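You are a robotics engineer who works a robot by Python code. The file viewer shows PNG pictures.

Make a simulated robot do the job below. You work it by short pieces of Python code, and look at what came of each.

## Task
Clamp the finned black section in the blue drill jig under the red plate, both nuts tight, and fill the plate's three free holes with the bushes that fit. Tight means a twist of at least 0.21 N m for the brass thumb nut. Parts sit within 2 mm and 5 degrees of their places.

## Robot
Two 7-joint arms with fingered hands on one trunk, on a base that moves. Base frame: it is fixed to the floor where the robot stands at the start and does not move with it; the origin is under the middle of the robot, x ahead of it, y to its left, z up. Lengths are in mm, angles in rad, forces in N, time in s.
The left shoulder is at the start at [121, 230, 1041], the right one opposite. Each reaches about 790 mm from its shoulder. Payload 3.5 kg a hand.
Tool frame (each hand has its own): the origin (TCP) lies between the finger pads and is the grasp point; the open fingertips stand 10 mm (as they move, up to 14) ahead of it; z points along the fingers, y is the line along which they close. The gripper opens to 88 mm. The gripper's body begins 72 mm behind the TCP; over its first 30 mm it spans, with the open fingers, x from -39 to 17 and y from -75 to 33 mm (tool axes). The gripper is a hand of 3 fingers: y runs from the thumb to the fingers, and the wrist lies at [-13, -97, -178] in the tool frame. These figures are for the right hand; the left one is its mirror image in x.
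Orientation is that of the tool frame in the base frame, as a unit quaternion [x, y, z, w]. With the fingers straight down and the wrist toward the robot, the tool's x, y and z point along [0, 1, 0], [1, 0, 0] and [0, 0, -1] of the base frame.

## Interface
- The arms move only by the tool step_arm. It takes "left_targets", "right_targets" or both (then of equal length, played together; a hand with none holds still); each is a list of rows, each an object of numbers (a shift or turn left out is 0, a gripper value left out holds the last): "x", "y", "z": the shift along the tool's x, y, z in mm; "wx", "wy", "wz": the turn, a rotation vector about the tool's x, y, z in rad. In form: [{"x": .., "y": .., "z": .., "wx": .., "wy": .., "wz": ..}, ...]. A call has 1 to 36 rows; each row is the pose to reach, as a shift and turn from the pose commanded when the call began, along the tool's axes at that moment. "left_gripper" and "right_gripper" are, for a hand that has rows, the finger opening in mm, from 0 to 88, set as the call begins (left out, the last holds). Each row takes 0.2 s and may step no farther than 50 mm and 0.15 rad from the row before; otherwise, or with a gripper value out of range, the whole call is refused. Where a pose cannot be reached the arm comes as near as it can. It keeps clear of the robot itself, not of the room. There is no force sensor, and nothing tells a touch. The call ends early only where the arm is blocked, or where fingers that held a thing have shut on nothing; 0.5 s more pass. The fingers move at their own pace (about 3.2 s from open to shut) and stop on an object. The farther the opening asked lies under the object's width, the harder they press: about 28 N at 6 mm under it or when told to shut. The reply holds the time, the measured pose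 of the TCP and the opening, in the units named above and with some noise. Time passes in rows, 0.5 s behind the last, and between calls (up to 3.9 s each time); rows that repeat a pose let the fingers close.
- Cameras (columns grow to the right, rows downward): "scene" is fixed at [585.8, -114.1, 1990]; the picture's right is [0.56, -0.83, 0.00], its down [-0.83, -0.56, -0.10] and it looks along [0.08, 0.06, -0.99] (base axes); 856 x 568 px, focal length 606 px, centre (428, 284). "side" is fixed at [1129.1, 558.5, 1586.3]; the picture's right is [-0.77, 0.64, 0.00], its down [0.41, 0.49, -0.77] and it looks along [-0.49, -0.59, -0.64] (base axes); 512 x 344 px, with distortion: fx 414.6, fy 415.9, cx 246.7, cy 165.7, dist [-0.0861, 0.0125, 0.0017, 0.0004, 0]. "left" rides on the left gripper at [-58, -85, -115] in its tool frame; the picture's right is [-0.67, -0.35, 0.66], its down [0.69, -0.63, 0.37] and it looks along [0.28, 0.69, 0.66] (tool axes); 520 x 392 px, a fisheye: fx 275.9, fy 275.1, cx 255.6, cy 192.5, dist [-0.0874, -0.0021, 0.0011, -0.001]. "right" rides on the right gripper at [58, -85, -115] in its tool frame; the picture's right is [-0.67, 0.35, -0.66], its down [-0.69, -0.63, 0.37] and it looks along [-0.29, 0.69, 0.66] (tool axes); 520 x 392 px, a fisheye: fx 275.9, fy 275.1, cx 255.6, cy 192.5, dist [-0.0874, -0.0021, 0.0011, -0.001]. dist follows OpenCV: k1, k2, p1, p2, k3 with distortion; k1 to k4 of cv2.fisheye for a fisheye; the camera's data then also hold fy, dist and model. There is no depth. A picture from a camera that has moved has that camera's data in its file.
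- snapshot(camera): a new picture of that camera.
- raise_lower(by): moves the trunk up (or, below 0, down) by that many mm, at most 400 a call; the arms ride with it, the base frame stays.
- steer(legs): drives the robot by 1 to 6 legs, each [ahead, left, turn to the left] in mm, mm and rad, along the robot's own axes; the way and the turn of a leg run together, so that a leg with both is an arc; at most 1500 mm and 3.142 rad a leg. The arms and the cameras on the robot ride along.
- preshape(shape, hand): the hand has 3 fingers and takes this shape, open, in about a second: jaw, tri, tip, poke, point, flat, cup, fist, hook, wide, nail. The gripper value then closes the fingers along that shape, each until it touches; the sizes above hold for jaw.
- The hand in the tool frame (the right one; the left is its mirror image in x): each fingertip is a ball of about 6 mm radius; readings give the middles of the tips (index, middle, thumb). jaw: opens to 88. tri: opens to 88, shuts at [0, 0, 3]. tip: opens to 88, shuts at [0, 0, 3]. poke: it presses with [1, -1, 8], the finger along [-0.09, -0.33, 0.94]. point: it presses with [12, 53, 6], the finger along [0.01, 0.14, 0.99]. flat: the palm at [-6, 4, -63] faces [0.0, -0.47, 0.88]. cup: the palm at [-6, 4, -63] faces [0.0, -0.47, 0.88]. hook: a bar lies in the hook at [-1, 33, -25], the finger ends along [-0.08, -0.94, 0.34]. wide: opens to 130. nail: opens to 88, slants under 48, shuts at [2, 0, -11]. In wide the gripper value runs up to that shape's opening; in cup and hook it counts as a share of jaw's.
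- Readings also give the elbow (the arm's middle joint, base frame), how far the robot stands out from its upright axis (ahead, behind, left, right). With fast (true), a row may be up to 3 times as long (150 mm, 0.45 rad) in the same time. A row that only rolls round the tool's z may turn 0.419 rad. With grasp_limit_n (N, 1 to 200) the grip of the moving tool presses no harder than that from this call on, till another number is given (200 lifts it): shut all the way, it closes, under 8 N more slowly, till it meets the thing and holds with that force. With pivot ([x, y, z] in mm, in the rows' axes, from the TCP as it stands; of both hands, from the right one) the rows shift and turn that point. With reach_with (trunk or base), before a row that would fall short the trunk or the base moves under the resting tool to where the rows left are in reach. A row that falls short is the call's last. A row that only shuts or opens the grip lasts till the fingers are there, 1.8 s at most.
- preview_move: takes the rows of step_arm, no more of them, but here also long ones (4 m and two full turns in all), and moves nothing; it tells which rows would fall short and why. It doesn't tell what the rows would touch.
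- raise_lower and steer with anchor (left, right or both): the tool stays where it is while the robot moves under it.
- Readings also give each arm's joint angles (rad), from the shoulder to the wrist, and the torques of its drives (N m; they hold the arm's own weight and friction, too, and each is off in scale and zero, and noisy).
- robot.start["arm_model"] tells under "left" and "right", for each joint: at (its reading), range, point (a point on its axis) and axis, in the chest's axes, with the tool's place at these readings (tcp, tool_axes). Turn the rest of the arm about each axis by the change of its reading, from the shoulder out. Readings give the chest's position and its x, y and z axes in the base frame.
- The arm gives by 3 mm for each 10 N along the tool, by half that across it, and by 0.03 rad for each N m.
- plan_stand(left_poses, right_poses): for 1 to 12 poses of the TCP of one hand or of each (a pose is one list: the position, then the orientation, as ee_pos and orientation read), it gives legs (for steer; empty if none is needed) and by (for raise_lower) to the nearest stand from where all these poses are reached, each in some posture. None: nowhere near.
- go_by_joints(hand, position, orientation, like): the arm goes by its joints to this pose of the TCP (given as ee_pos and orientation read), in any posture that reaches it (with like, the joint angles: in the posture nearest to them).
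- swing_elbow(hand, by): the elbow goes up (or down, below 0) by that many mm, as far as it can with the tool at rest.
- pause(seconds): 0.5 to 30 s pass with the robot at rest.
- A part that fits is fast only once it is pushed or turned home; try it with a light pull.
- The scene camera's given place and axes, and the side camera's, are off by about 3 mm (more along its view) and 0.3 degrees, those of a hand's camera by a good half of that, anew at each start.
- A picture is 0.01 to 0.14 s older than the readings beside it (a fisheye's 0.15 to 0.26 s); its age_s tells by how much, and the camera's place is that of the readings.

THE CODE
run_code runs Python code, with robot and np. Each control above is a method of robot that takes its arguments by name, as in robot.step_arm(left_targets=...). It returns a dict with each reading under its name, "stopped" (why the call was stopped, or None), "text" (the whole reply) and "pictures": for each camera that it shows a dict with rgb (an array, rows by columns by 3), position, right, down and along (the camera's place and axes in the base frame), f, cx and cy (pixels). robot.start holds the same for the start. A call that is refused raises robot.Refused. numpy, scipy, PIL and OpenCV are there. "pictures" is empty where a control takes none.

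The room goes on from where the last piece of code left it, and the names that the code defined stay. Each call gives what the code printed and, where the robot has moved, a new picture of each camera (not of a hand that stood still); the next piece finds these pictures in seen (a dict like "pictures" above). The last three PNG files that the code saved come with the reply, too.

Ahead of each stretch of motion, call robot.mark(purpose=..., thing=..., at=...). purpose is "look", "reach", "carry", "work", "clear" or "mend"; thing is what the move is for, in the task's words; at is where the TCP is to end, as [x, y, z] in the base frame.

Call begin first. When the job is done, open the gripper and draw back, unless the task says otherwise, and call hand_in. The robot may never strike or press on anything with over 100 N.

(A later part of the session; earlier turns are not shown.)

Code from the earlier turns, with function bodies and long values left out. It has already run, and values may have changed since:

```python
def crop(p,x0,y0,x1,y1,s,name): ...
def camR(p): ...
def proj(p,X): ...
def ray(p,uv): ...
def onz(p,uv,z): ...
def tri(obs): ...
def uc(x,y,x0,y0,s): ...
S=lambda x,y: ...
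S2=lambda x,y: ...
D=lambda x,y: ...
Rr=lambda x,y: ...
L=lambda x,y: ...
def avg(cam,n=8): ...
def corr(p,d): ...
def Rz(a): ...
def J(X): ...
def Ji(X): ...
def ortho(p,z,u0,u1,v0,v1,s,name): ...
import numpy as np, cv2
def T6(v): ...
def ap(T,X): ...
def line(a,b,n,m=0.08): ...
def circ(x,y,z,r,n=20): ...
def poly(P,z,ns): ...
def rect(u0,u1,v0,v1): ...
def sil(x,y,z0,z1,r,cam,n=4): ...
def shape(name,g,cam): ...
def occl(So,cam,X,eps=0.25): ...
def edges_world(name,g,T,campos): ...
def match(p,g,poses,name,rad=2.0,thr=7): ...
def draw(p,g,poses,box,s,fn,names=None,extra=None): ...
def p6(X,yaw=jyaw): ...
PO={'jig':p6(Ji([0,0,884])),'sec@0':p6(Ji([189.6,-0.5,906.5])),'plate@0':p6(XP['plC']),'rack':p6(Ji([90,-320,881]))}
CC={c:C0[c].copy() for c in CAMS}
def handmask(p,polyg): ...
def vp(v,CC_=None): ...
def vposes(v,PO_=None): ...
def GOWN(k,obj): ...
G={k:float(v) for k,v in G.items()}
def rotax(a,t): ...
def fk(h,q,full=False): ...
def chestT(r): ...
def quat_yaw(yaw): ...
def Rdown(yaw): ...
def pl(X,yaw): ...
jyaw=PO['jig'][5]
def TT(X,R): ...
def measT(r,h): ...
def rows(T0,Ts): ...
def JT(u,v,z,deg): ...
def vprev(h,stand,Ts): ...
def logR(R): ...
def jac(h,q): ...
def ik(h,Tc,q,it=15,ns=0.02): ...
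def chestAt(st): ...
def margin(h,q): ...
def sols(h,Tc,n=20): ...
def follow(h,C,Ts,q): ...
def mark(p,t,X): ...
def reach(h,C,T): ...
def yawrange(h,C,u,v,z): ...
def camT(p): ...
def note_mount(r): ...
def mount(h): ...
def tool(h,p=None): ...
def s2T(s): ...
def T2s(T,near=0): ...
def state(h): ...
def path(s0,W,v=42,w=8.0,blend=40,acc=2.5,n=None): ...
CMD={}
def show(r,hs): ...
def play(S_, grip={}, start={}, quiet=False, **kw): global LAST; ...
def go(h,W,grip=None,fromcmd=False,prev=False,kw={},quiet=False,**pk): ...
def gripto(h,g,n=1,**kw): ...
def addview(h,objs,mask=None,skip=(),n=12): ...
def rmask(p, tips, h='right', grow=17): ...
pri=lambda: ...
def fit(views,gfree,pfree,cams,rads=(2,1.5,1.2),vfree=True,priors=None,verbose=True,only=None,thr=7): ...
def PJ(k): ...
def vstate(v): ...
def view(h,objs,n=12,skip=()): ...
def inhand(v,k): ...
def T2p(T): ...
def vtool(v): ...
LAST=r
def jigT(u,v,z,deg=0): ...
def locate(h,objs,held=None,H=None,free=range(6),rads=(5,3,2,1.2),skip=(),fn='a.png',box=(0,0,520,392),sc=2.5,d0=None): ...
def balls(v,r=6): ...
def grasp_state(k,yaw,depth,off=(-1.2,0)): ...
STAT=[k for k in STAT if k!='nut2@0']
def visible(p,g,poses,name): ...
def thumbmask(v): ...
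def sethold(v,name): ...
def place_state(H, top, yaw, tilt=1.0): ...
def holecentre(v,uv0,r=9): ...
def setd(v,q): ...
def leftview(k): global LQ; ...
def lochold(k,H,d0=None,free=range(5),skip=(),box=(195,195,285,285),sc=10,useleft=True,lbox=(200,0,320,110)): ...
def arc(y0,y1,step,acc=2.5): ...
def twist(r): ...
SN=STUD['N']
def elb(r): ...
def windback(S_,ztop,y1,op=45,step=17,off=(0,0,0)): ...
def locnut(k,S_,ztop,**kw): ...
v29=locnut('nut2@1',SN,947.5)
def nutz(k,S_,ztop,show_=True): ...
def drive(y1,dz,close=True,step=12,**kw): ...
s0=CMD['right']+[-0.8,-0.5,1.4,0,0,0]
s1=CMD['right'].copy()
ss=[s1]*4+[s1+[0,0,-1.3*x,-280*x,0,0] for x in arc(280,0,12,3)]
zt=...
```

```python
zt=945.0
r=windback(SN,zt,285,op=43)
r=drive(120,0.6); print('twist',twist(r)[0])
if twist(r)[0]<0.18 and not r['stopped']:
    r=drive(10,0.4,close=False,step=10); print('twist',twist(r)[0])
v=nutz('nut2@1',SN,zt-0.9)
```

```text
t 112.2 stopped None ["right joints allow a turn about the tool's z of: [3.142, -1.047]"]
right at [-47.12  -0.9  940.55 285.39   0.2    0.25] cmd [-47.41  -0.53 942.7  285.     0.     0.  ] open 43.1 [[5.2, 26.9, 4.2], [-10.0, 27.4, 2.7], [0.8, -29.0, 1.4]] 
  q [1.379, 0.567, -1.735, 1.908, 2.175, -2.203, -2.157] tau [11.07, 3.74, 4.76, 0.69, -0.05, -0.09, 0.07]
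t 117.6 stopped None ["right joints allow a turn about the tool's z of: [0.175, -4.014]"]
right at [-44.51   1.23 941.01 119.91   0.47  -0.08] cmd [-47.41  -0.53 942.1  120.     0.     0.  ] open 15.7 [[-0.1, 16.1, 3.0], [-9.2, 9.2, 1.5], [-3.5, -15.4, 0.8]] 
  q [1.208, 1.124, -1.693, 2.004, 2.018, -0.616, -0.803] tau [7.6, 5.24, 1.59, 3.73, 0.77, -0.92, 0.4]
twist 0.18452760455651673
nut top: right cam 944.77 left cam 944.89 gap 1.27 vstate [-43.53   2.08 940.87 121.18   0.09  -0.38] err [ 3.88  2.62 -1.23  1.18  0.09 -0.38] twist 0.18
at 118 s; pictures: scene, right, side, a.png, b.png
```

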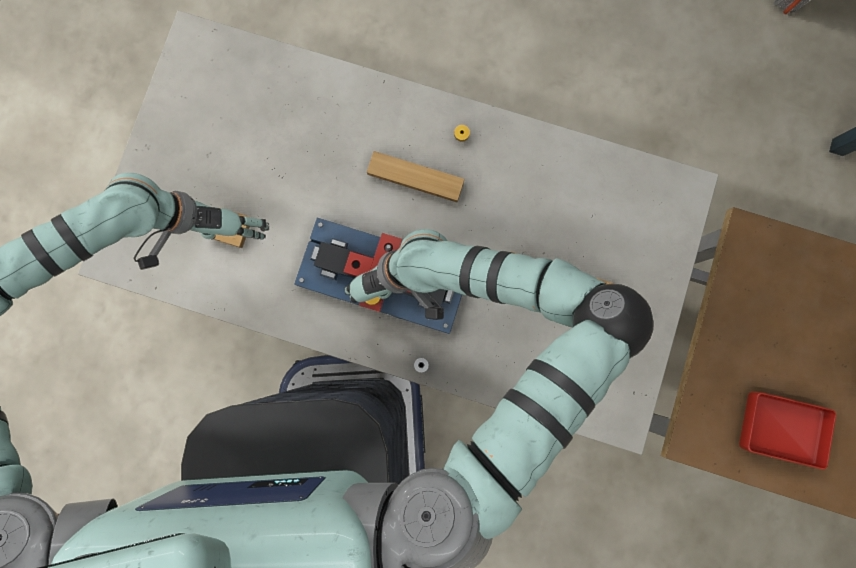

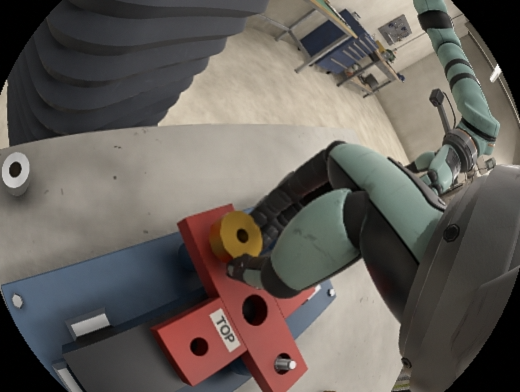

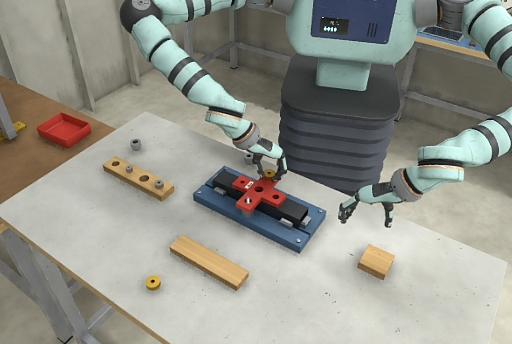

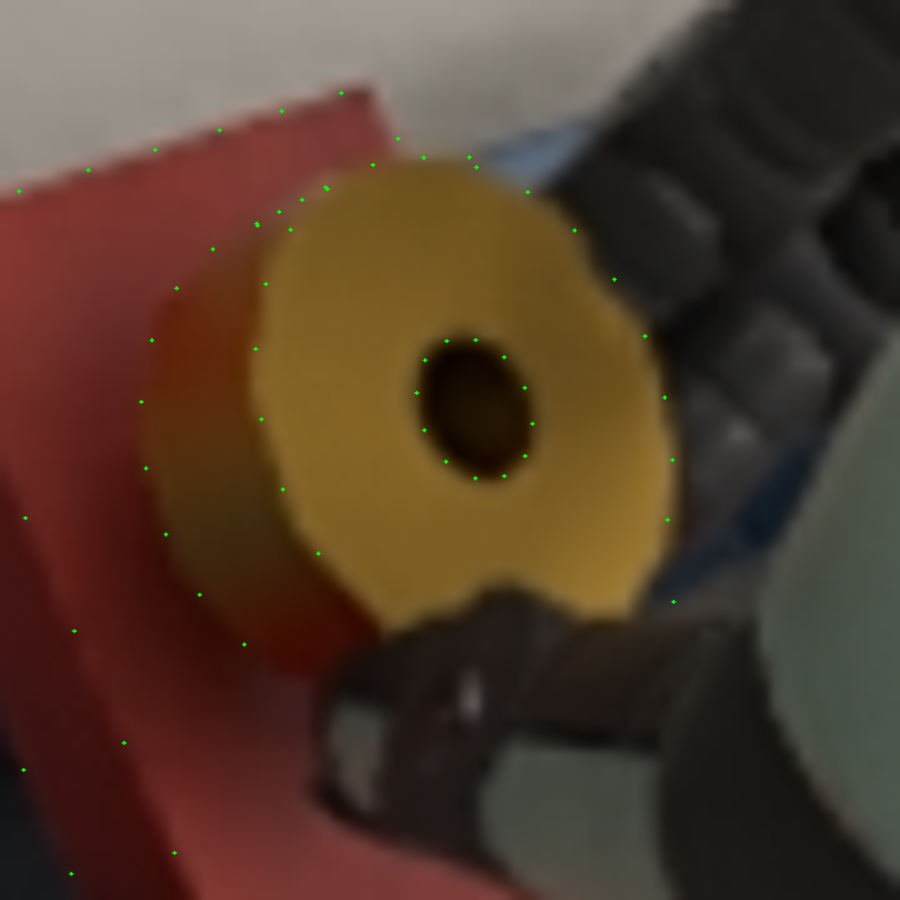

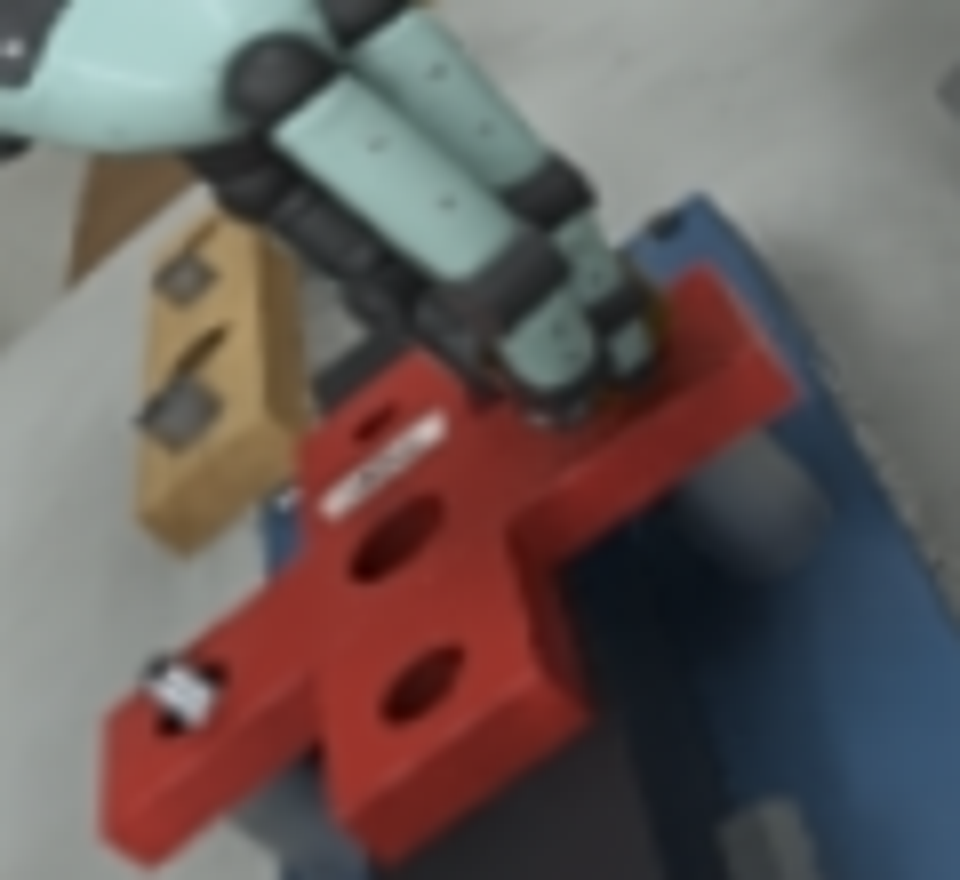

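```python
OFF=(-2.0,-0.3)
def nstate(S_,ztop,yaw,off=None):
    off=off or OFF
    ey=np.array([np.cos(np.radians(yaw)),np.sin(np.radians(yaw))]); ex=np.array([-ey[1],ey[0]])
    return np.r_[S_[:2]-off[0]*ex-off[1]*ey,ztop-2.6,yaw,0,0]
mark('mend','brass thumb nut',Ji(SN+[0,0,57]))
s0=CMD['right']; s=nstate(SN,944.7,120)
play({'right':[s0,s0,s0,s,s]},{'right':43},{'right':s0}); print(elb(LAST))
r=robot.swing_elbow(hand='right',by=-150); LAST=r; show(r,['right']); print(elb(r))
v=nutz('nut2@1',SN,944.6)
```

```text
t 119.8 stopped None ["right joints allow a turn about the tool's z of: [0.175, -4.014]"]
right at [-47.59  -2.2  943.76 120.     0.33  -0.17] cmd [-49.29  -1.27 942.1  120.     0.     0.  ] open 44.4 [[5.0, 26.3, 3.2], [-9.1, 28.7, 2.8], [0.3, -28.0, 3.0]] 
  q [1.21, 1.133, -1.696, 2.018, 2.012, -0.616, -0.796] tau [10.0, 5.14, 4.71, 0.86, 0.17, 0.23, 0.04]
[ -14.55 -322.47 1275.4 ]
t 121.2 stopped None []
right at [-47.57  -2.83 942.95 120.02   0.28  -0.02] cmd [-49.29  -1.27 942.1  120.     0.     0.  ] open 44.1 [[5.0, 26.3, 3.2], [-9.1, 28.7, 2.8], [0.3, -28.0, 3.0]] 
  q [0.478, 0.895, -0.731, 1.995, 1.855, -1.417, -0.483] tau [8.05, 5.14, 4.67, 2.27, 0.15, 0.31, 0.07]
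[ -94.92 -350.64 1118.8 ]
nut top: right cam 944.75 left cam 944.11 gap 1.24 vstate [-48.54  -1.72 943.11 120.12   0.06   0.12] err [ 0.75 -0.44  1.01  0.12  0.06  0.12] twist 0.08
at 121 s; pictures: scene, right, side, a.png, b.png
```

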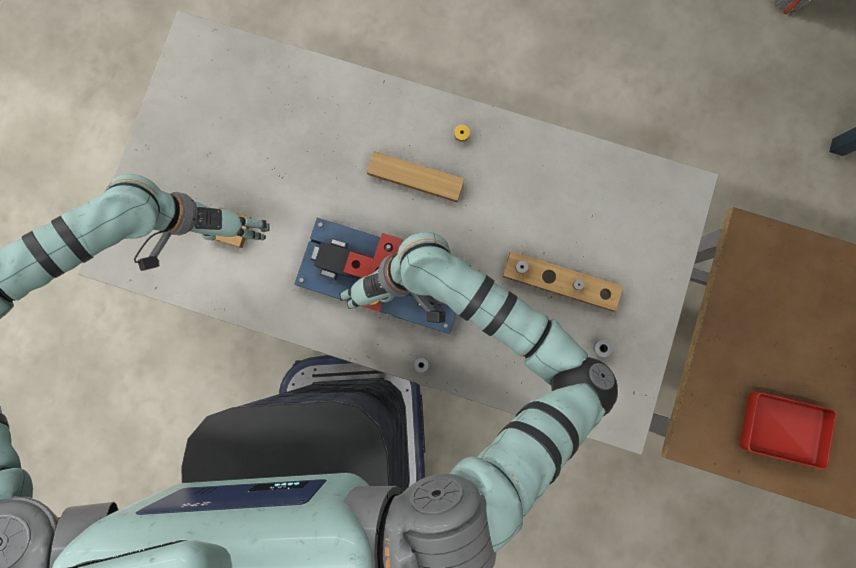

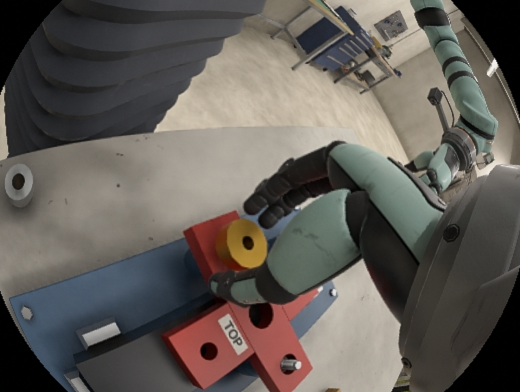

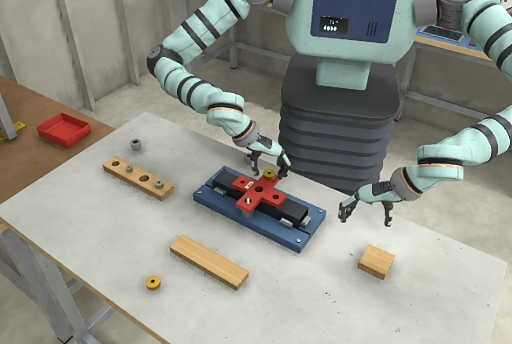

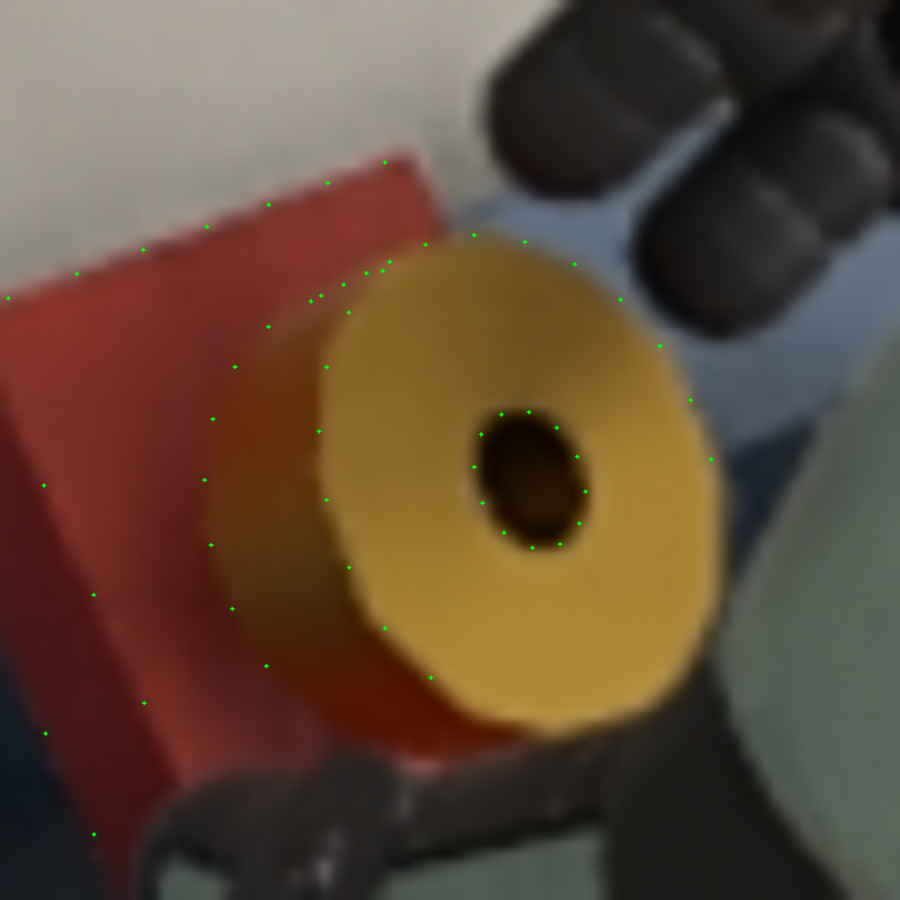

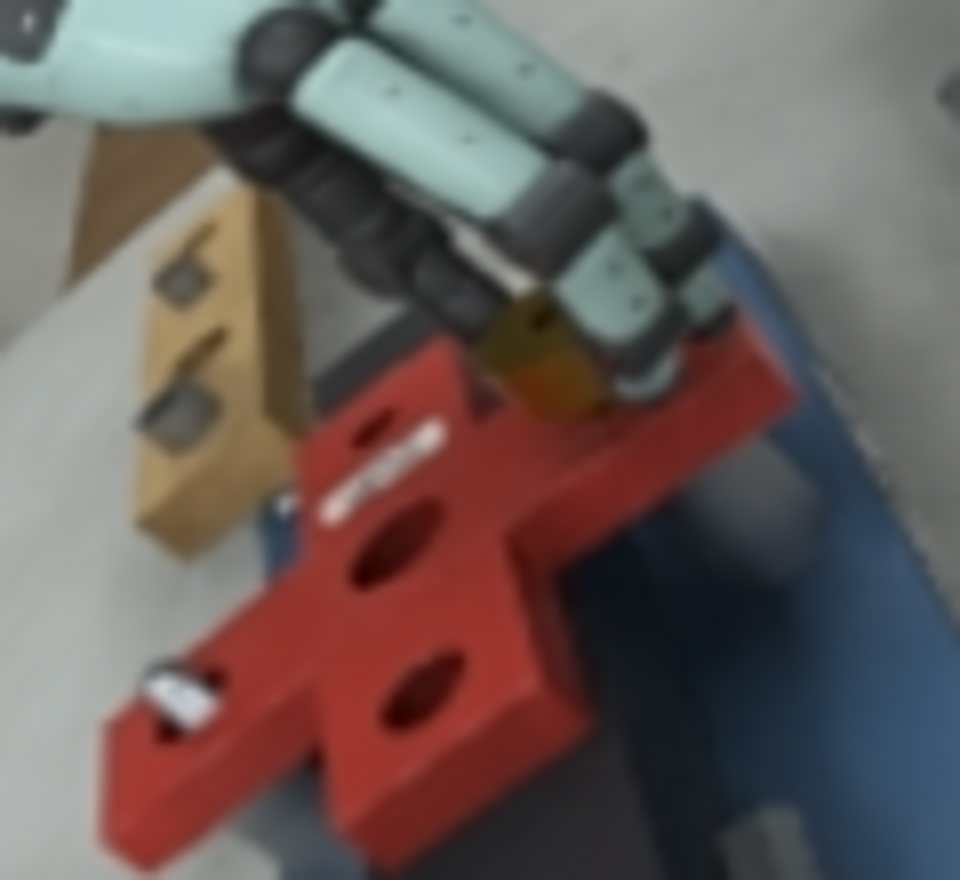

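```python
def nutphase(v,k,ns=(12,)):
    from scipy.ndimage import gaussian_filter1d
    p=vp(v); c=PO[k][:3]; a=np.radians(np.arange(0,360,2.)); out=[]
    for dz,front in ((0,False),(-G['nh'],True)):
        dirs=np.stack([np.cos(a+jyaw),np.sin(a+jyaw),0*a],1); rr=np.arange(12.6,16.8,.05)
        X=c+[0,0,dz]+dirs[:,None]*rr[None,:,None]; uv=proj(p,X.reshape(-1,3)).reshape(len(a),len(rr),2).astype(np.float32)
        pr=cv2.remap(p['img'].astype(np.float32),uv[...,0],uv[...,1],cv2.INTER_CUBIC)
        gr=np.linalg.norm(gaussian_filter1d(pr,5,axis=1,order=1,mode='nearest'),axis=2)*20; j=gr.argmax(1); ok=(j>8)&(j<len(rr)-9)&(gr.max(1)>14)
        m=np.round(uv[:,len(rr)//2]).astype(int); ok&=~p['tmask'][m[:,1],m[:,0]]
        fd=dirs@(p['position']-c)/np.linalg.norm((p['position']-c)[:2])
        ok&=(fd>0.3) if front else (np.abs(fd-0.15)>0.2)
        out.append((a[ok],rr[j[ok]],np.minimum(gr.max(1)[ok],50)))
    res=[]
    for n in ns:
        A=[];b=[];w=[]
        for i,(aa,r_,g_) in enumerate(out):
            lo=np.stack([aa*0+1,np.cos(aa),np.sin(aa),np.cos(2*aa),np.sin(2*aa)],1); A.append(np.hstack([lo*(i==0),lo*(i==1),np.stack([np.cos(n*aa),np.sin(n*aa)],1)])); b.append(r_-14.6); w.append(g_/50)
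        A=np.vstack(A); b=np.concatenate(b); w0=np.concatenate(w); w=w0.copy()
        for it in range(6):
            x=np.linalg.solve((A*w[:,None]).T@A+0.01*np.eye(12),(A*w[:,None]).T@b); w=w0/(1+((A@x-b)/.2)**2)
        res.append((n,round(float(np.hypot(*x[-2:])),3),round(float(np.degrees(np.arctan2(x[-1],x[-2]))/n%(360/n)),1)))
    return res
print(nutphase(v,'nut2@1',(8,10,11,12,13,14,16))); print(nutphase(v29,'nut2@1')) 
def drive(S_,ztop,y1,close=True,step=12,lim=None,hold=1):
    s0=CMD['right']; y0=s0[3]; a=nstate(S_,ztop,y0)
    ss=([a]*4 if close else [])+[nstate(S_,ztop+(y1-y0)*x/360*1.25,y0+(y1-y0)*x) for x in arc(y0,y1,step,3)]
    ss+=[ss[-1]]*hold
    return play({'right':ss},{'right':0 if close else None},{'right':s0},**({'grasp_limit_n':lim} if lim else {}))
mark('work','brass thumb nut',Ji(SN+[0,0,57]))
r=drive(SN,944.6,12,lim=14,step=10)
v=nutz('nut2@1',SN,944.3); print(nutphase(v,'nut2@1'))
```

```text
[(8, 0.053, 12.7), (10, 0.081, 32.9), (11, 0.095, 24.0), (12, 0.19, 12.1), (13, 0.133, 2.6), (14, 0.133, 21.3), (16, 0.093, 2.6)]
[(12, 0.139, 0.7)]
t 126.2 stopped None ["right joints allow a turn about the tool's z of: [0.698, -5.76]"]
right at [-47.77   0.44 940.45  11.72   0.24   0.02] cmd [-47.53   1.48 941.62  12.     0.     0.  ] open 21.2 [[5.4, 16.3, 2.9], [-9.5, 17.1, 3.1], [0.9, -17.5, 2.6]] 
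  q [0.026, 0.304, -0.597, 2.318, 0.49, -2.084, 1.482] tau [4.19, 0.66, 2.56, 3.52, -0.87, -0.18, 0.07]
nut top: right cam 944.50 left cam 943.95 gap 1.00 vstate [-47.39   0.85 941.94  12.1    0.25   0.1 ] err [ 0.14 -0.64  0.32  0.1   0.25  0.1 ] twist 0.07
[(12, 0.197, 23.6)]
at 126 s; pictures: scene, right, side, a.png, b.png
```

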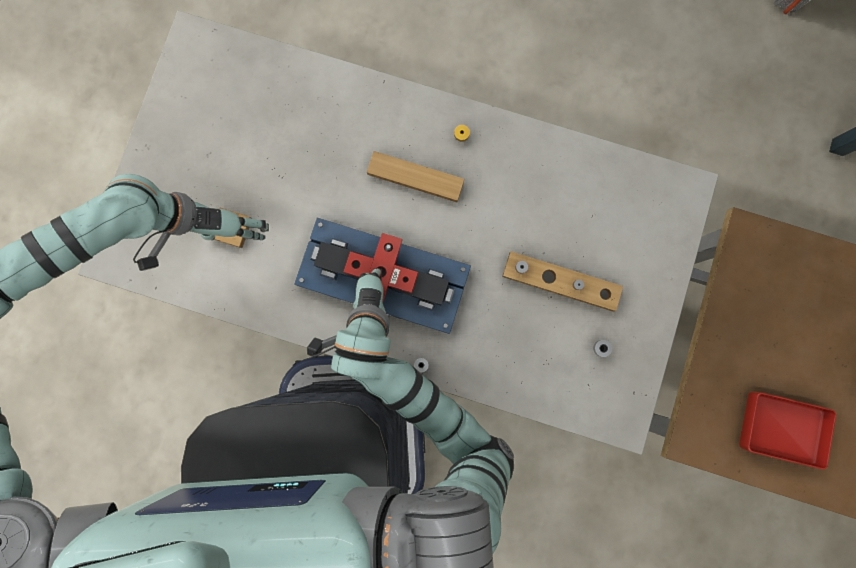

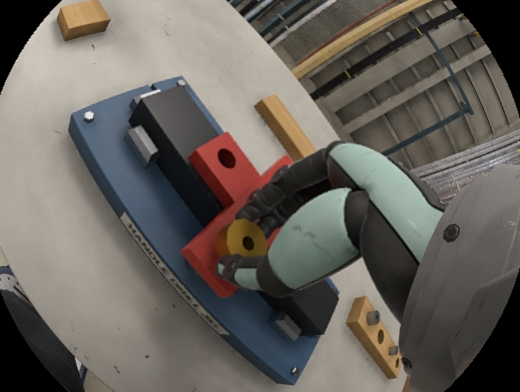

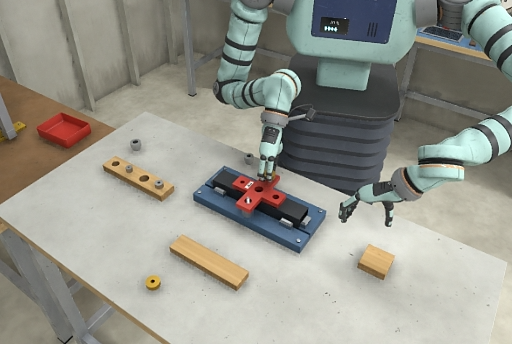

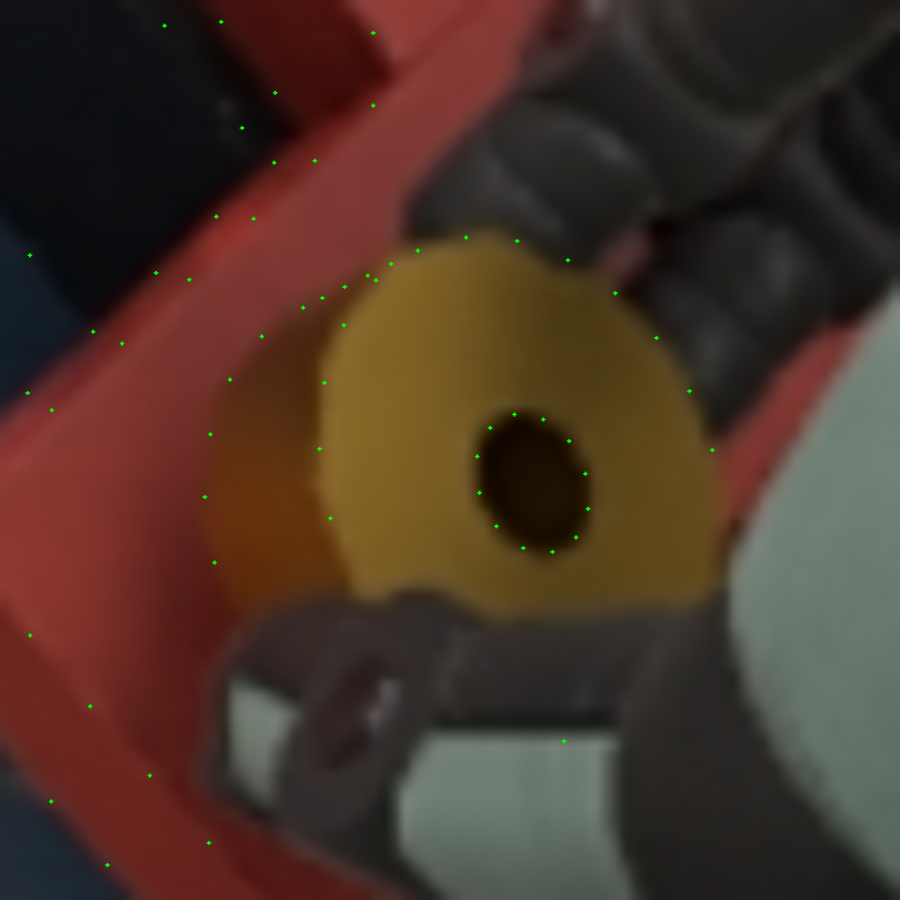

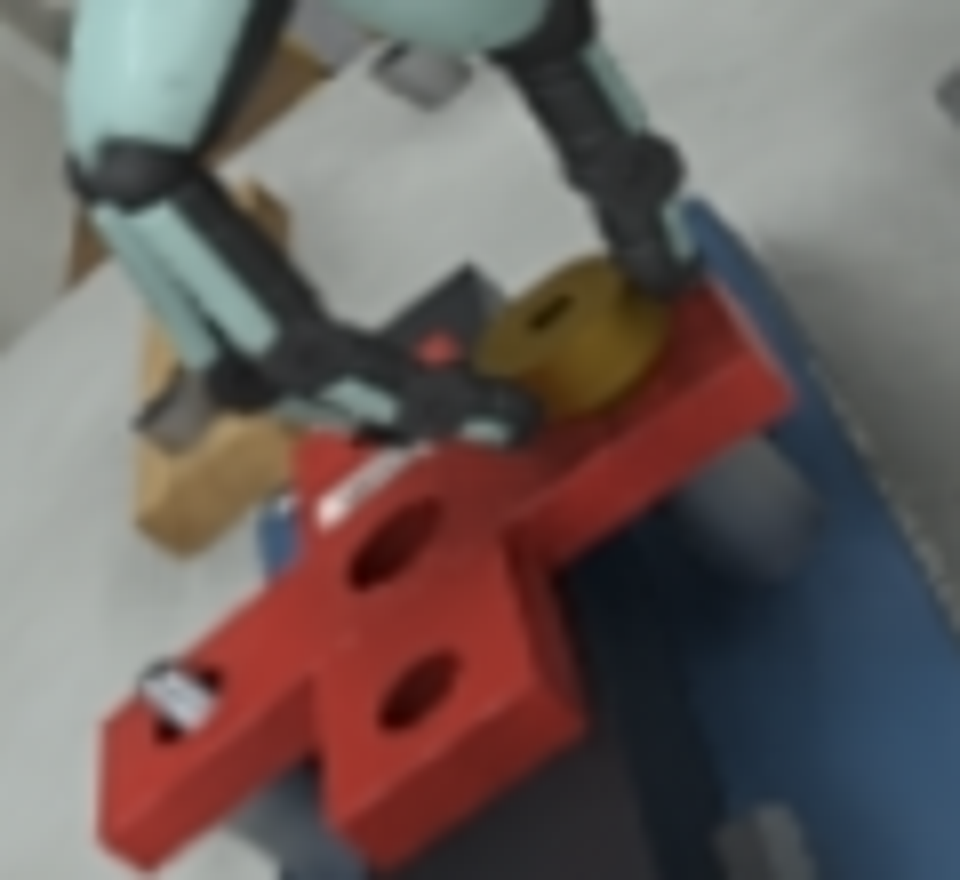

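```python
def windback(S_,ztop,y1,op=43,step=17):
    s0=CMD['right']; y0=s0[3]; sc=nstate(S_,ztop,y0)
    ss=[s0,s0,(s0+sc)/2,sc]+[nstate(S_,ztop,y0+(y1-y0)*x) for x in arc(y0,y1,step,3)]
    return play({'right':ss},{'right':op},{'right':s0})
def check(k,S_,zt,show_=True):
    v=nutz(k,S_,zt,show_); ph=nutphase(v,k)[0]; y=vstate(v)[3]
    print('   phase',ph,'in hand %.1f'%((ph[2]-y)%30),'nut in hand',inhand(v,k)[:3,3]); return v,(ph[2]-y)%30
zt=944.3
r=windback(SN,zt,275); v,ph0=check('nut2@1',SN,zt,False)
for y in (140,95,50,10):
    y0=CMD['right'][3]
    r=drive(SN,zt,y,close=(y==140),lim=14,step=11); zt-=(y0-y)/360*1.25
    v,ph=check('nut2@1',SN,zt)
    if r['stopped'] or twist(r)[0]>0.16 or abs((ph-ph0+15)%30-15)>5: break
    ph0=ph
```

```text
t 131.9 stopped None ["right joints allow a turn about the tool's z of: [5.585, -1.222]"]
right at [-44.94  -1.2  940.9  275.04   0.22   0.12] cmd [-45.39  -0.66 941.7  275.     0.     0.  ] open 43.5 [[5.5, 27.9, 2.6], [-9.2, 27.2, 2.9], [0.4, -29.1, 2.7]] 
  q [1.229, 0.579, -1.559, 1.843, 2.318, -2.435, -1.929] tau [11.67, 3.53, 5.04, 0.94, -0.01, -0.07, 0.07]
nut top: right cam 943.97 left cam 944.22 gap 0.47 vstate [-44.74  -1.43 940.93 272.5    0.32  -0.38] err [ 0.65 -0.77 -0.77 -2.5   0.32 -0.38] twist 0.06
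   phase (12, 0.198, 23.1) in hand 20.6 nut in hand [-2.61 -1.03 -3.05]
t 137.4 stopped None ["right joints allow a turn about the tool's z of: [3.142, -3.491]"]
right at [-49.49  -1.66 941.19 139.9    0.26   0.38] cmd [-48.92  -1.87 941.23 140.     0.     0.  ] open 20.6 [[5.3, 14.7, 2.6], [-8.8, 16.3, 2.7], [-0.1, -17.4, 2.1]] 
  q [0.93, 1.025, -1.281, 1.892, 2.162, -1.175, -0.948] tau [11.15, 5.48, 6.09, 1.28, 0.23, 0.34, 0.03]
nut top: right cam 943.85 left cam 943.39 gap 0.35 vstate [-50.08  -2.02 941.14 140.32   0.23   0.22] err [-1.16 -0.14 -0.09  0.32  0.23  0.22] twist 0.05
   phase (12, 0.244, 7.0) in hand 16.7 nut in hand [-2.85 -1.1  -2.72]
t 139.2 stopped None ["right joints allow a turn about the tool's z of: [2.443, -4.363]"]
right at [-50.64  -1.01 940.01  95.25   0.48  -0.  ] cmd [-49.43  -0.41 941.07  95.     0.     0.  ] open 20.7 [[5.3, 14.7, 2.6], [-8.6, 16.8, 3.2], [-0.1, -17.4, 2.1]] 
  q [0.789, 1.162, -1.258, 2.161, 1.363, -0.749, 0.051] tau [8.25, 7.76, 5.51, 0.98, -0.22, 0.13, 0.04]
nut top: right cam 944.75 left cam 944.21 gap 1.25 vstate [-49.71   0.24 941.59  96.42   0.25   0.59] err [-0.29  0.65  0.52  1.42  0.25  0.59] twist 0.11
   phase (12, 0.241, 21.9) in hand 15.5 nut in hand [-2.17 -1.01 -3.18]
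t 140.9 stopped None ["right joints allow a turn about the tool's z of: [1.571, -5.061]"]
right at [-49.42   2.07 941.91  50.15   0.65   0.27] cmd [-48.75   0.98 940.92  50.     0.     0.  ] open 21.0 [[5.6, 13.4, 3.1], [-8.6, 16.8, 3.2], [-3.2, -18.1, 2.3]] 
  q [0.476, 0.995, -1.014, 2.346, 0.757, -1.344, 1.279] tau [7.45, 7.25, 6.21, 1.85, -1.12, -0.82, 0.05]
nut top: right cam 943.95 left cam 943.20 gap 0.44 vstate [-49.51   2.47 941.28  51.1    0.41   0.37] err [-0.77  1.49  0.36  1.1   0.41  0.37] twist 0.21
   phase (12, 0.216, 15.3) in hand 24.2 nut in hand [-3.5  -1.01 -2.7 ]
at 141 s; pictures: scene, right, side, a.png, b.png
```

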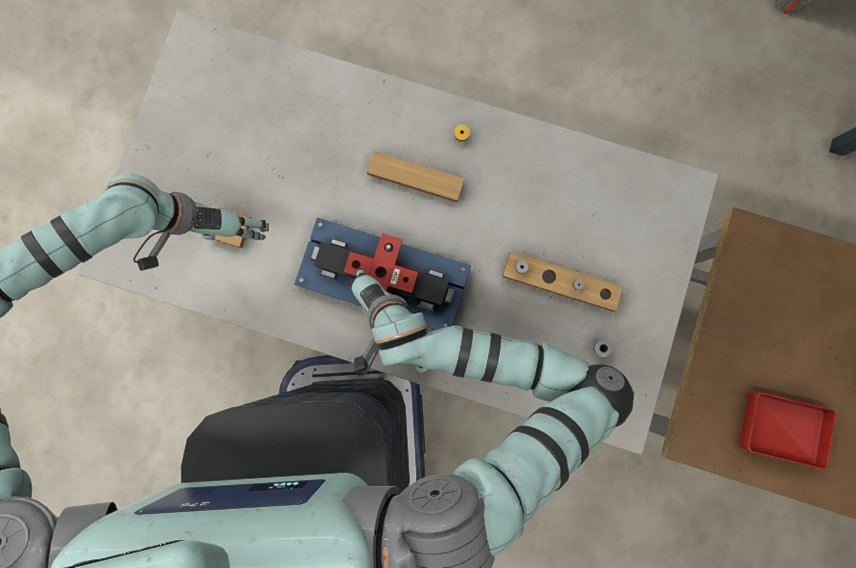

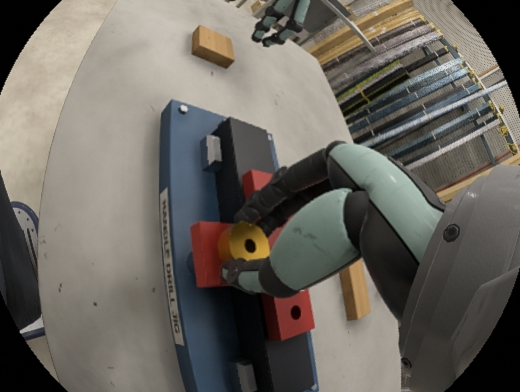

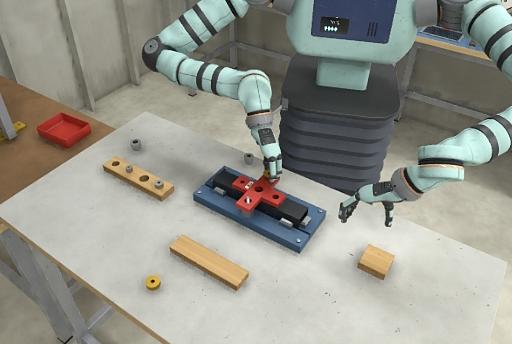

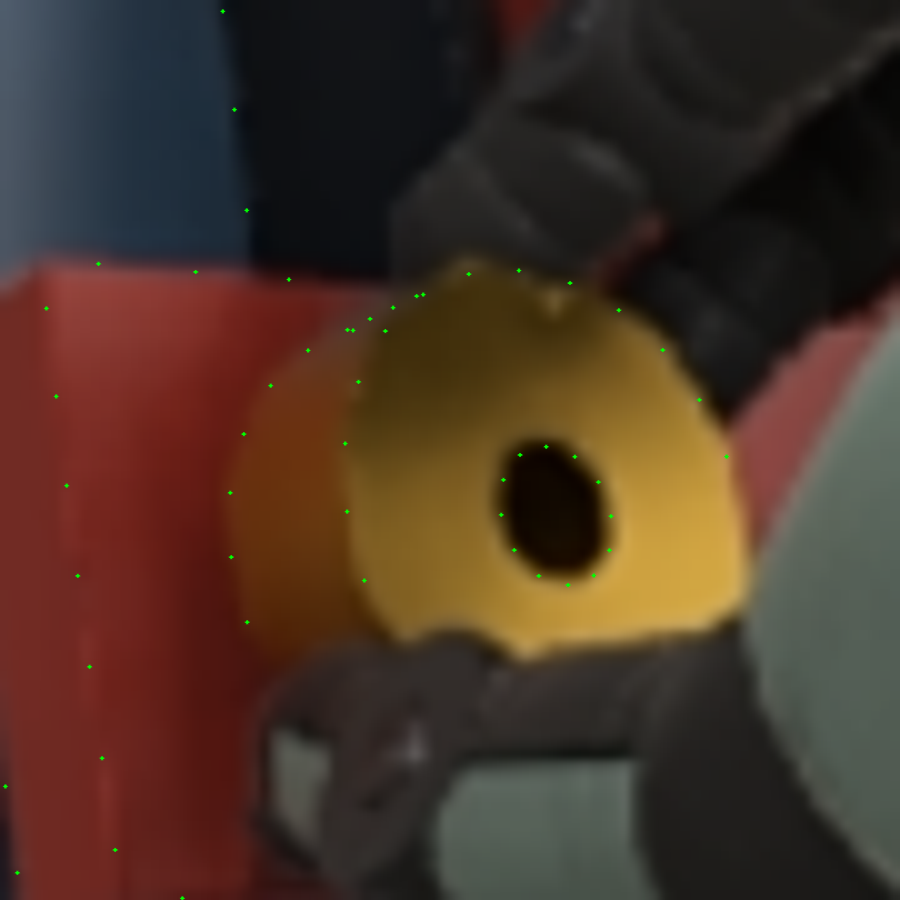

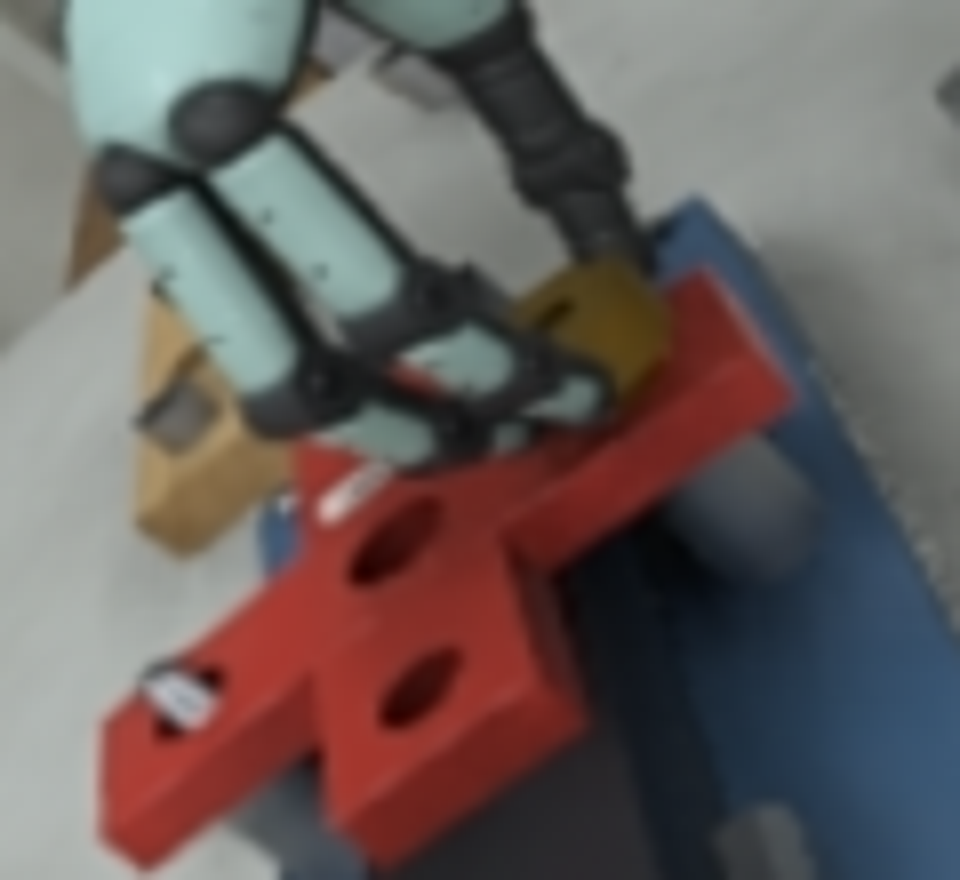

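```python
def tighten(S_,zt,dy,lim=200,pre=2,step=5):
    s0=CMD['right']; y0=s0[3]
    ss=[nstate(S_,zt,y0)]*pre+[nstate(S_,zt,y0-dy*x) for x in arc(0,dy,step,1.5)]
    return play({'right':ss},{'right':0},{'right':s0},grasp_limit_n=lim)
zt=943.6
r=tighten(SN,zt,16); v,ph=check('nut2@1',SN,zt)
```

```text
t 142.6 stopped None ["right joints allow a turn about the tool's z of: [1.222, -5.411]"]
right at [-49.35   3.23 940.87  34.34   0.81   0.05] cmd [-48.28   1.29 941.    34.     0.     0.  ] open 16.4 [[5.0, 12.9, 2.8], [-10.3, 16.6, 2.6], [-3.7, -18.0, 1.8]] 
  q [0.41, 0.871, -0.972, 2.361, 0.721, -1.656, 1.597] tau [6.38, 7.74, 5.74, 0.7, -1.13, -1.54, 0.04]
nut top: right cam 943.75 left cam 943.16 gap 0.25 vstate [-49.37   3.66 940.95  34.77   0.64  -0.02] err [-1.1   2.37 -0.05  0.77  0.64 -0.02] twist 0.32
   phase (12, 0.325, 4.9) in hand 0.1 nut in hand [-4.54 -0.76 -2.85]
at 143 s; pictures: scene, right, side, a.png, b.png
```

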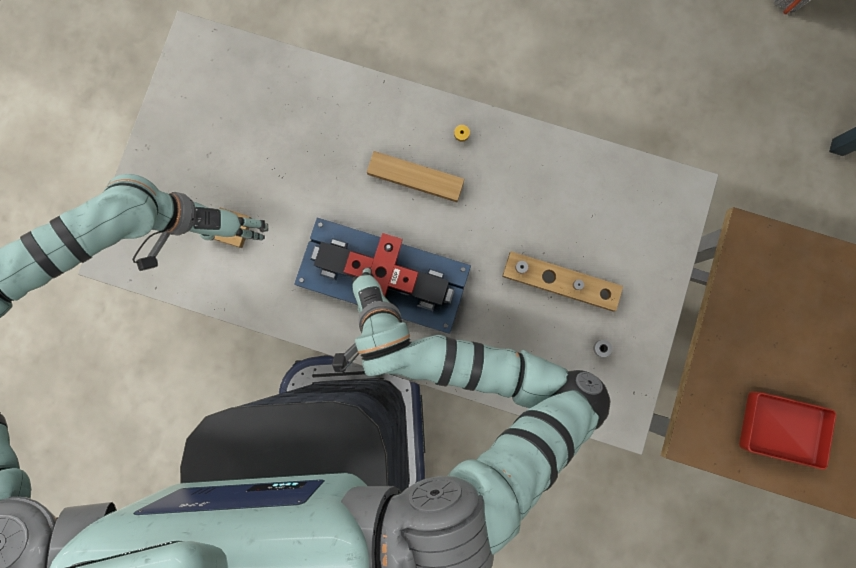

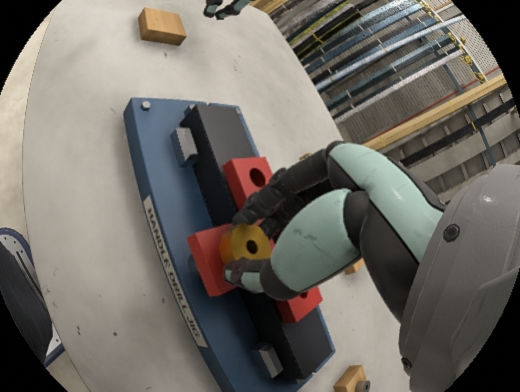

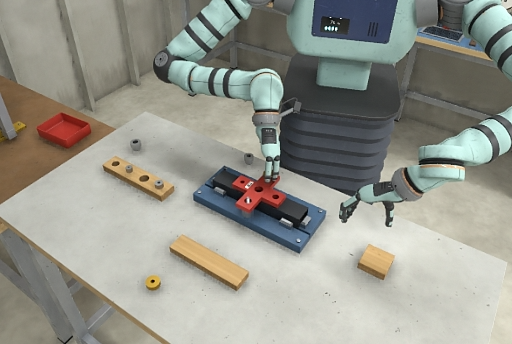

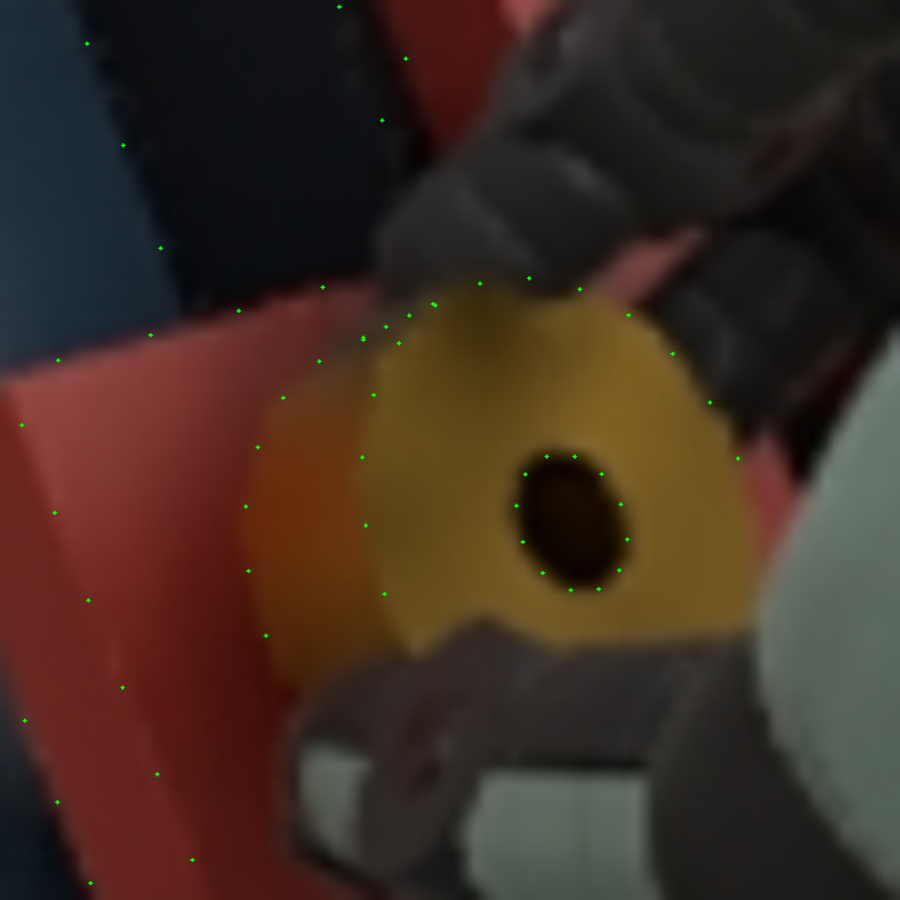

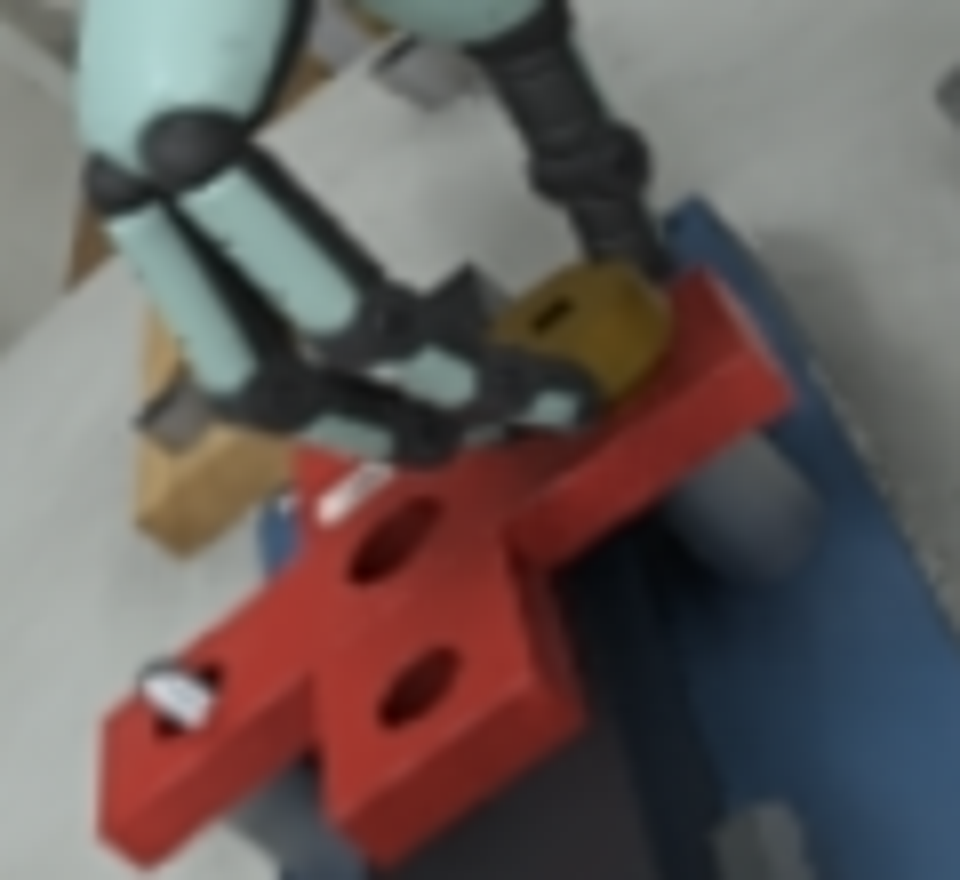

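```python
r=tighten(SN,zt,16,pre=0); v,ph=check('nut2@1',SN,zt); print(twist(r))
```

```text
t 143.9 stopped None ["right joints allow a turn about the tool's z of: [1.047, -5.585]"]
right at [-46.92   8.85 940.4   18.35   0.78   0.04] cmd [-47.74   1.46 941.    18.     0.     0.  ] open 15.6 [[4.0, 8.7, 2.2], [-8.9, 14.8, 1.6], [10.8, 3.4, -6.3]] 
  q [0.354, 0.714, -0.922, 2.34, 0.745, -2.0, 1.892] tau [0.89, 9.27, 2.17, 2.88, 0.45, -2.7, -0.52]
nut top: right cam 943.65 left cam 943.17 gap 0.15 vstate [-48.5    5.07 941.32  19.18   0.35   0.25] err [-0.76  3.61  0.32  1.18  0.35  0.25] twist 0.12
   phase (12, 0.346, 25.5) in hand 6.3 nut in hand [-5.63 -0.81 -2.37]
(0.1233150614681745, array([ 0.15, -0.26,  1.27]))
at 144 s; pictures: scene, right, side, a.png, b.png
```

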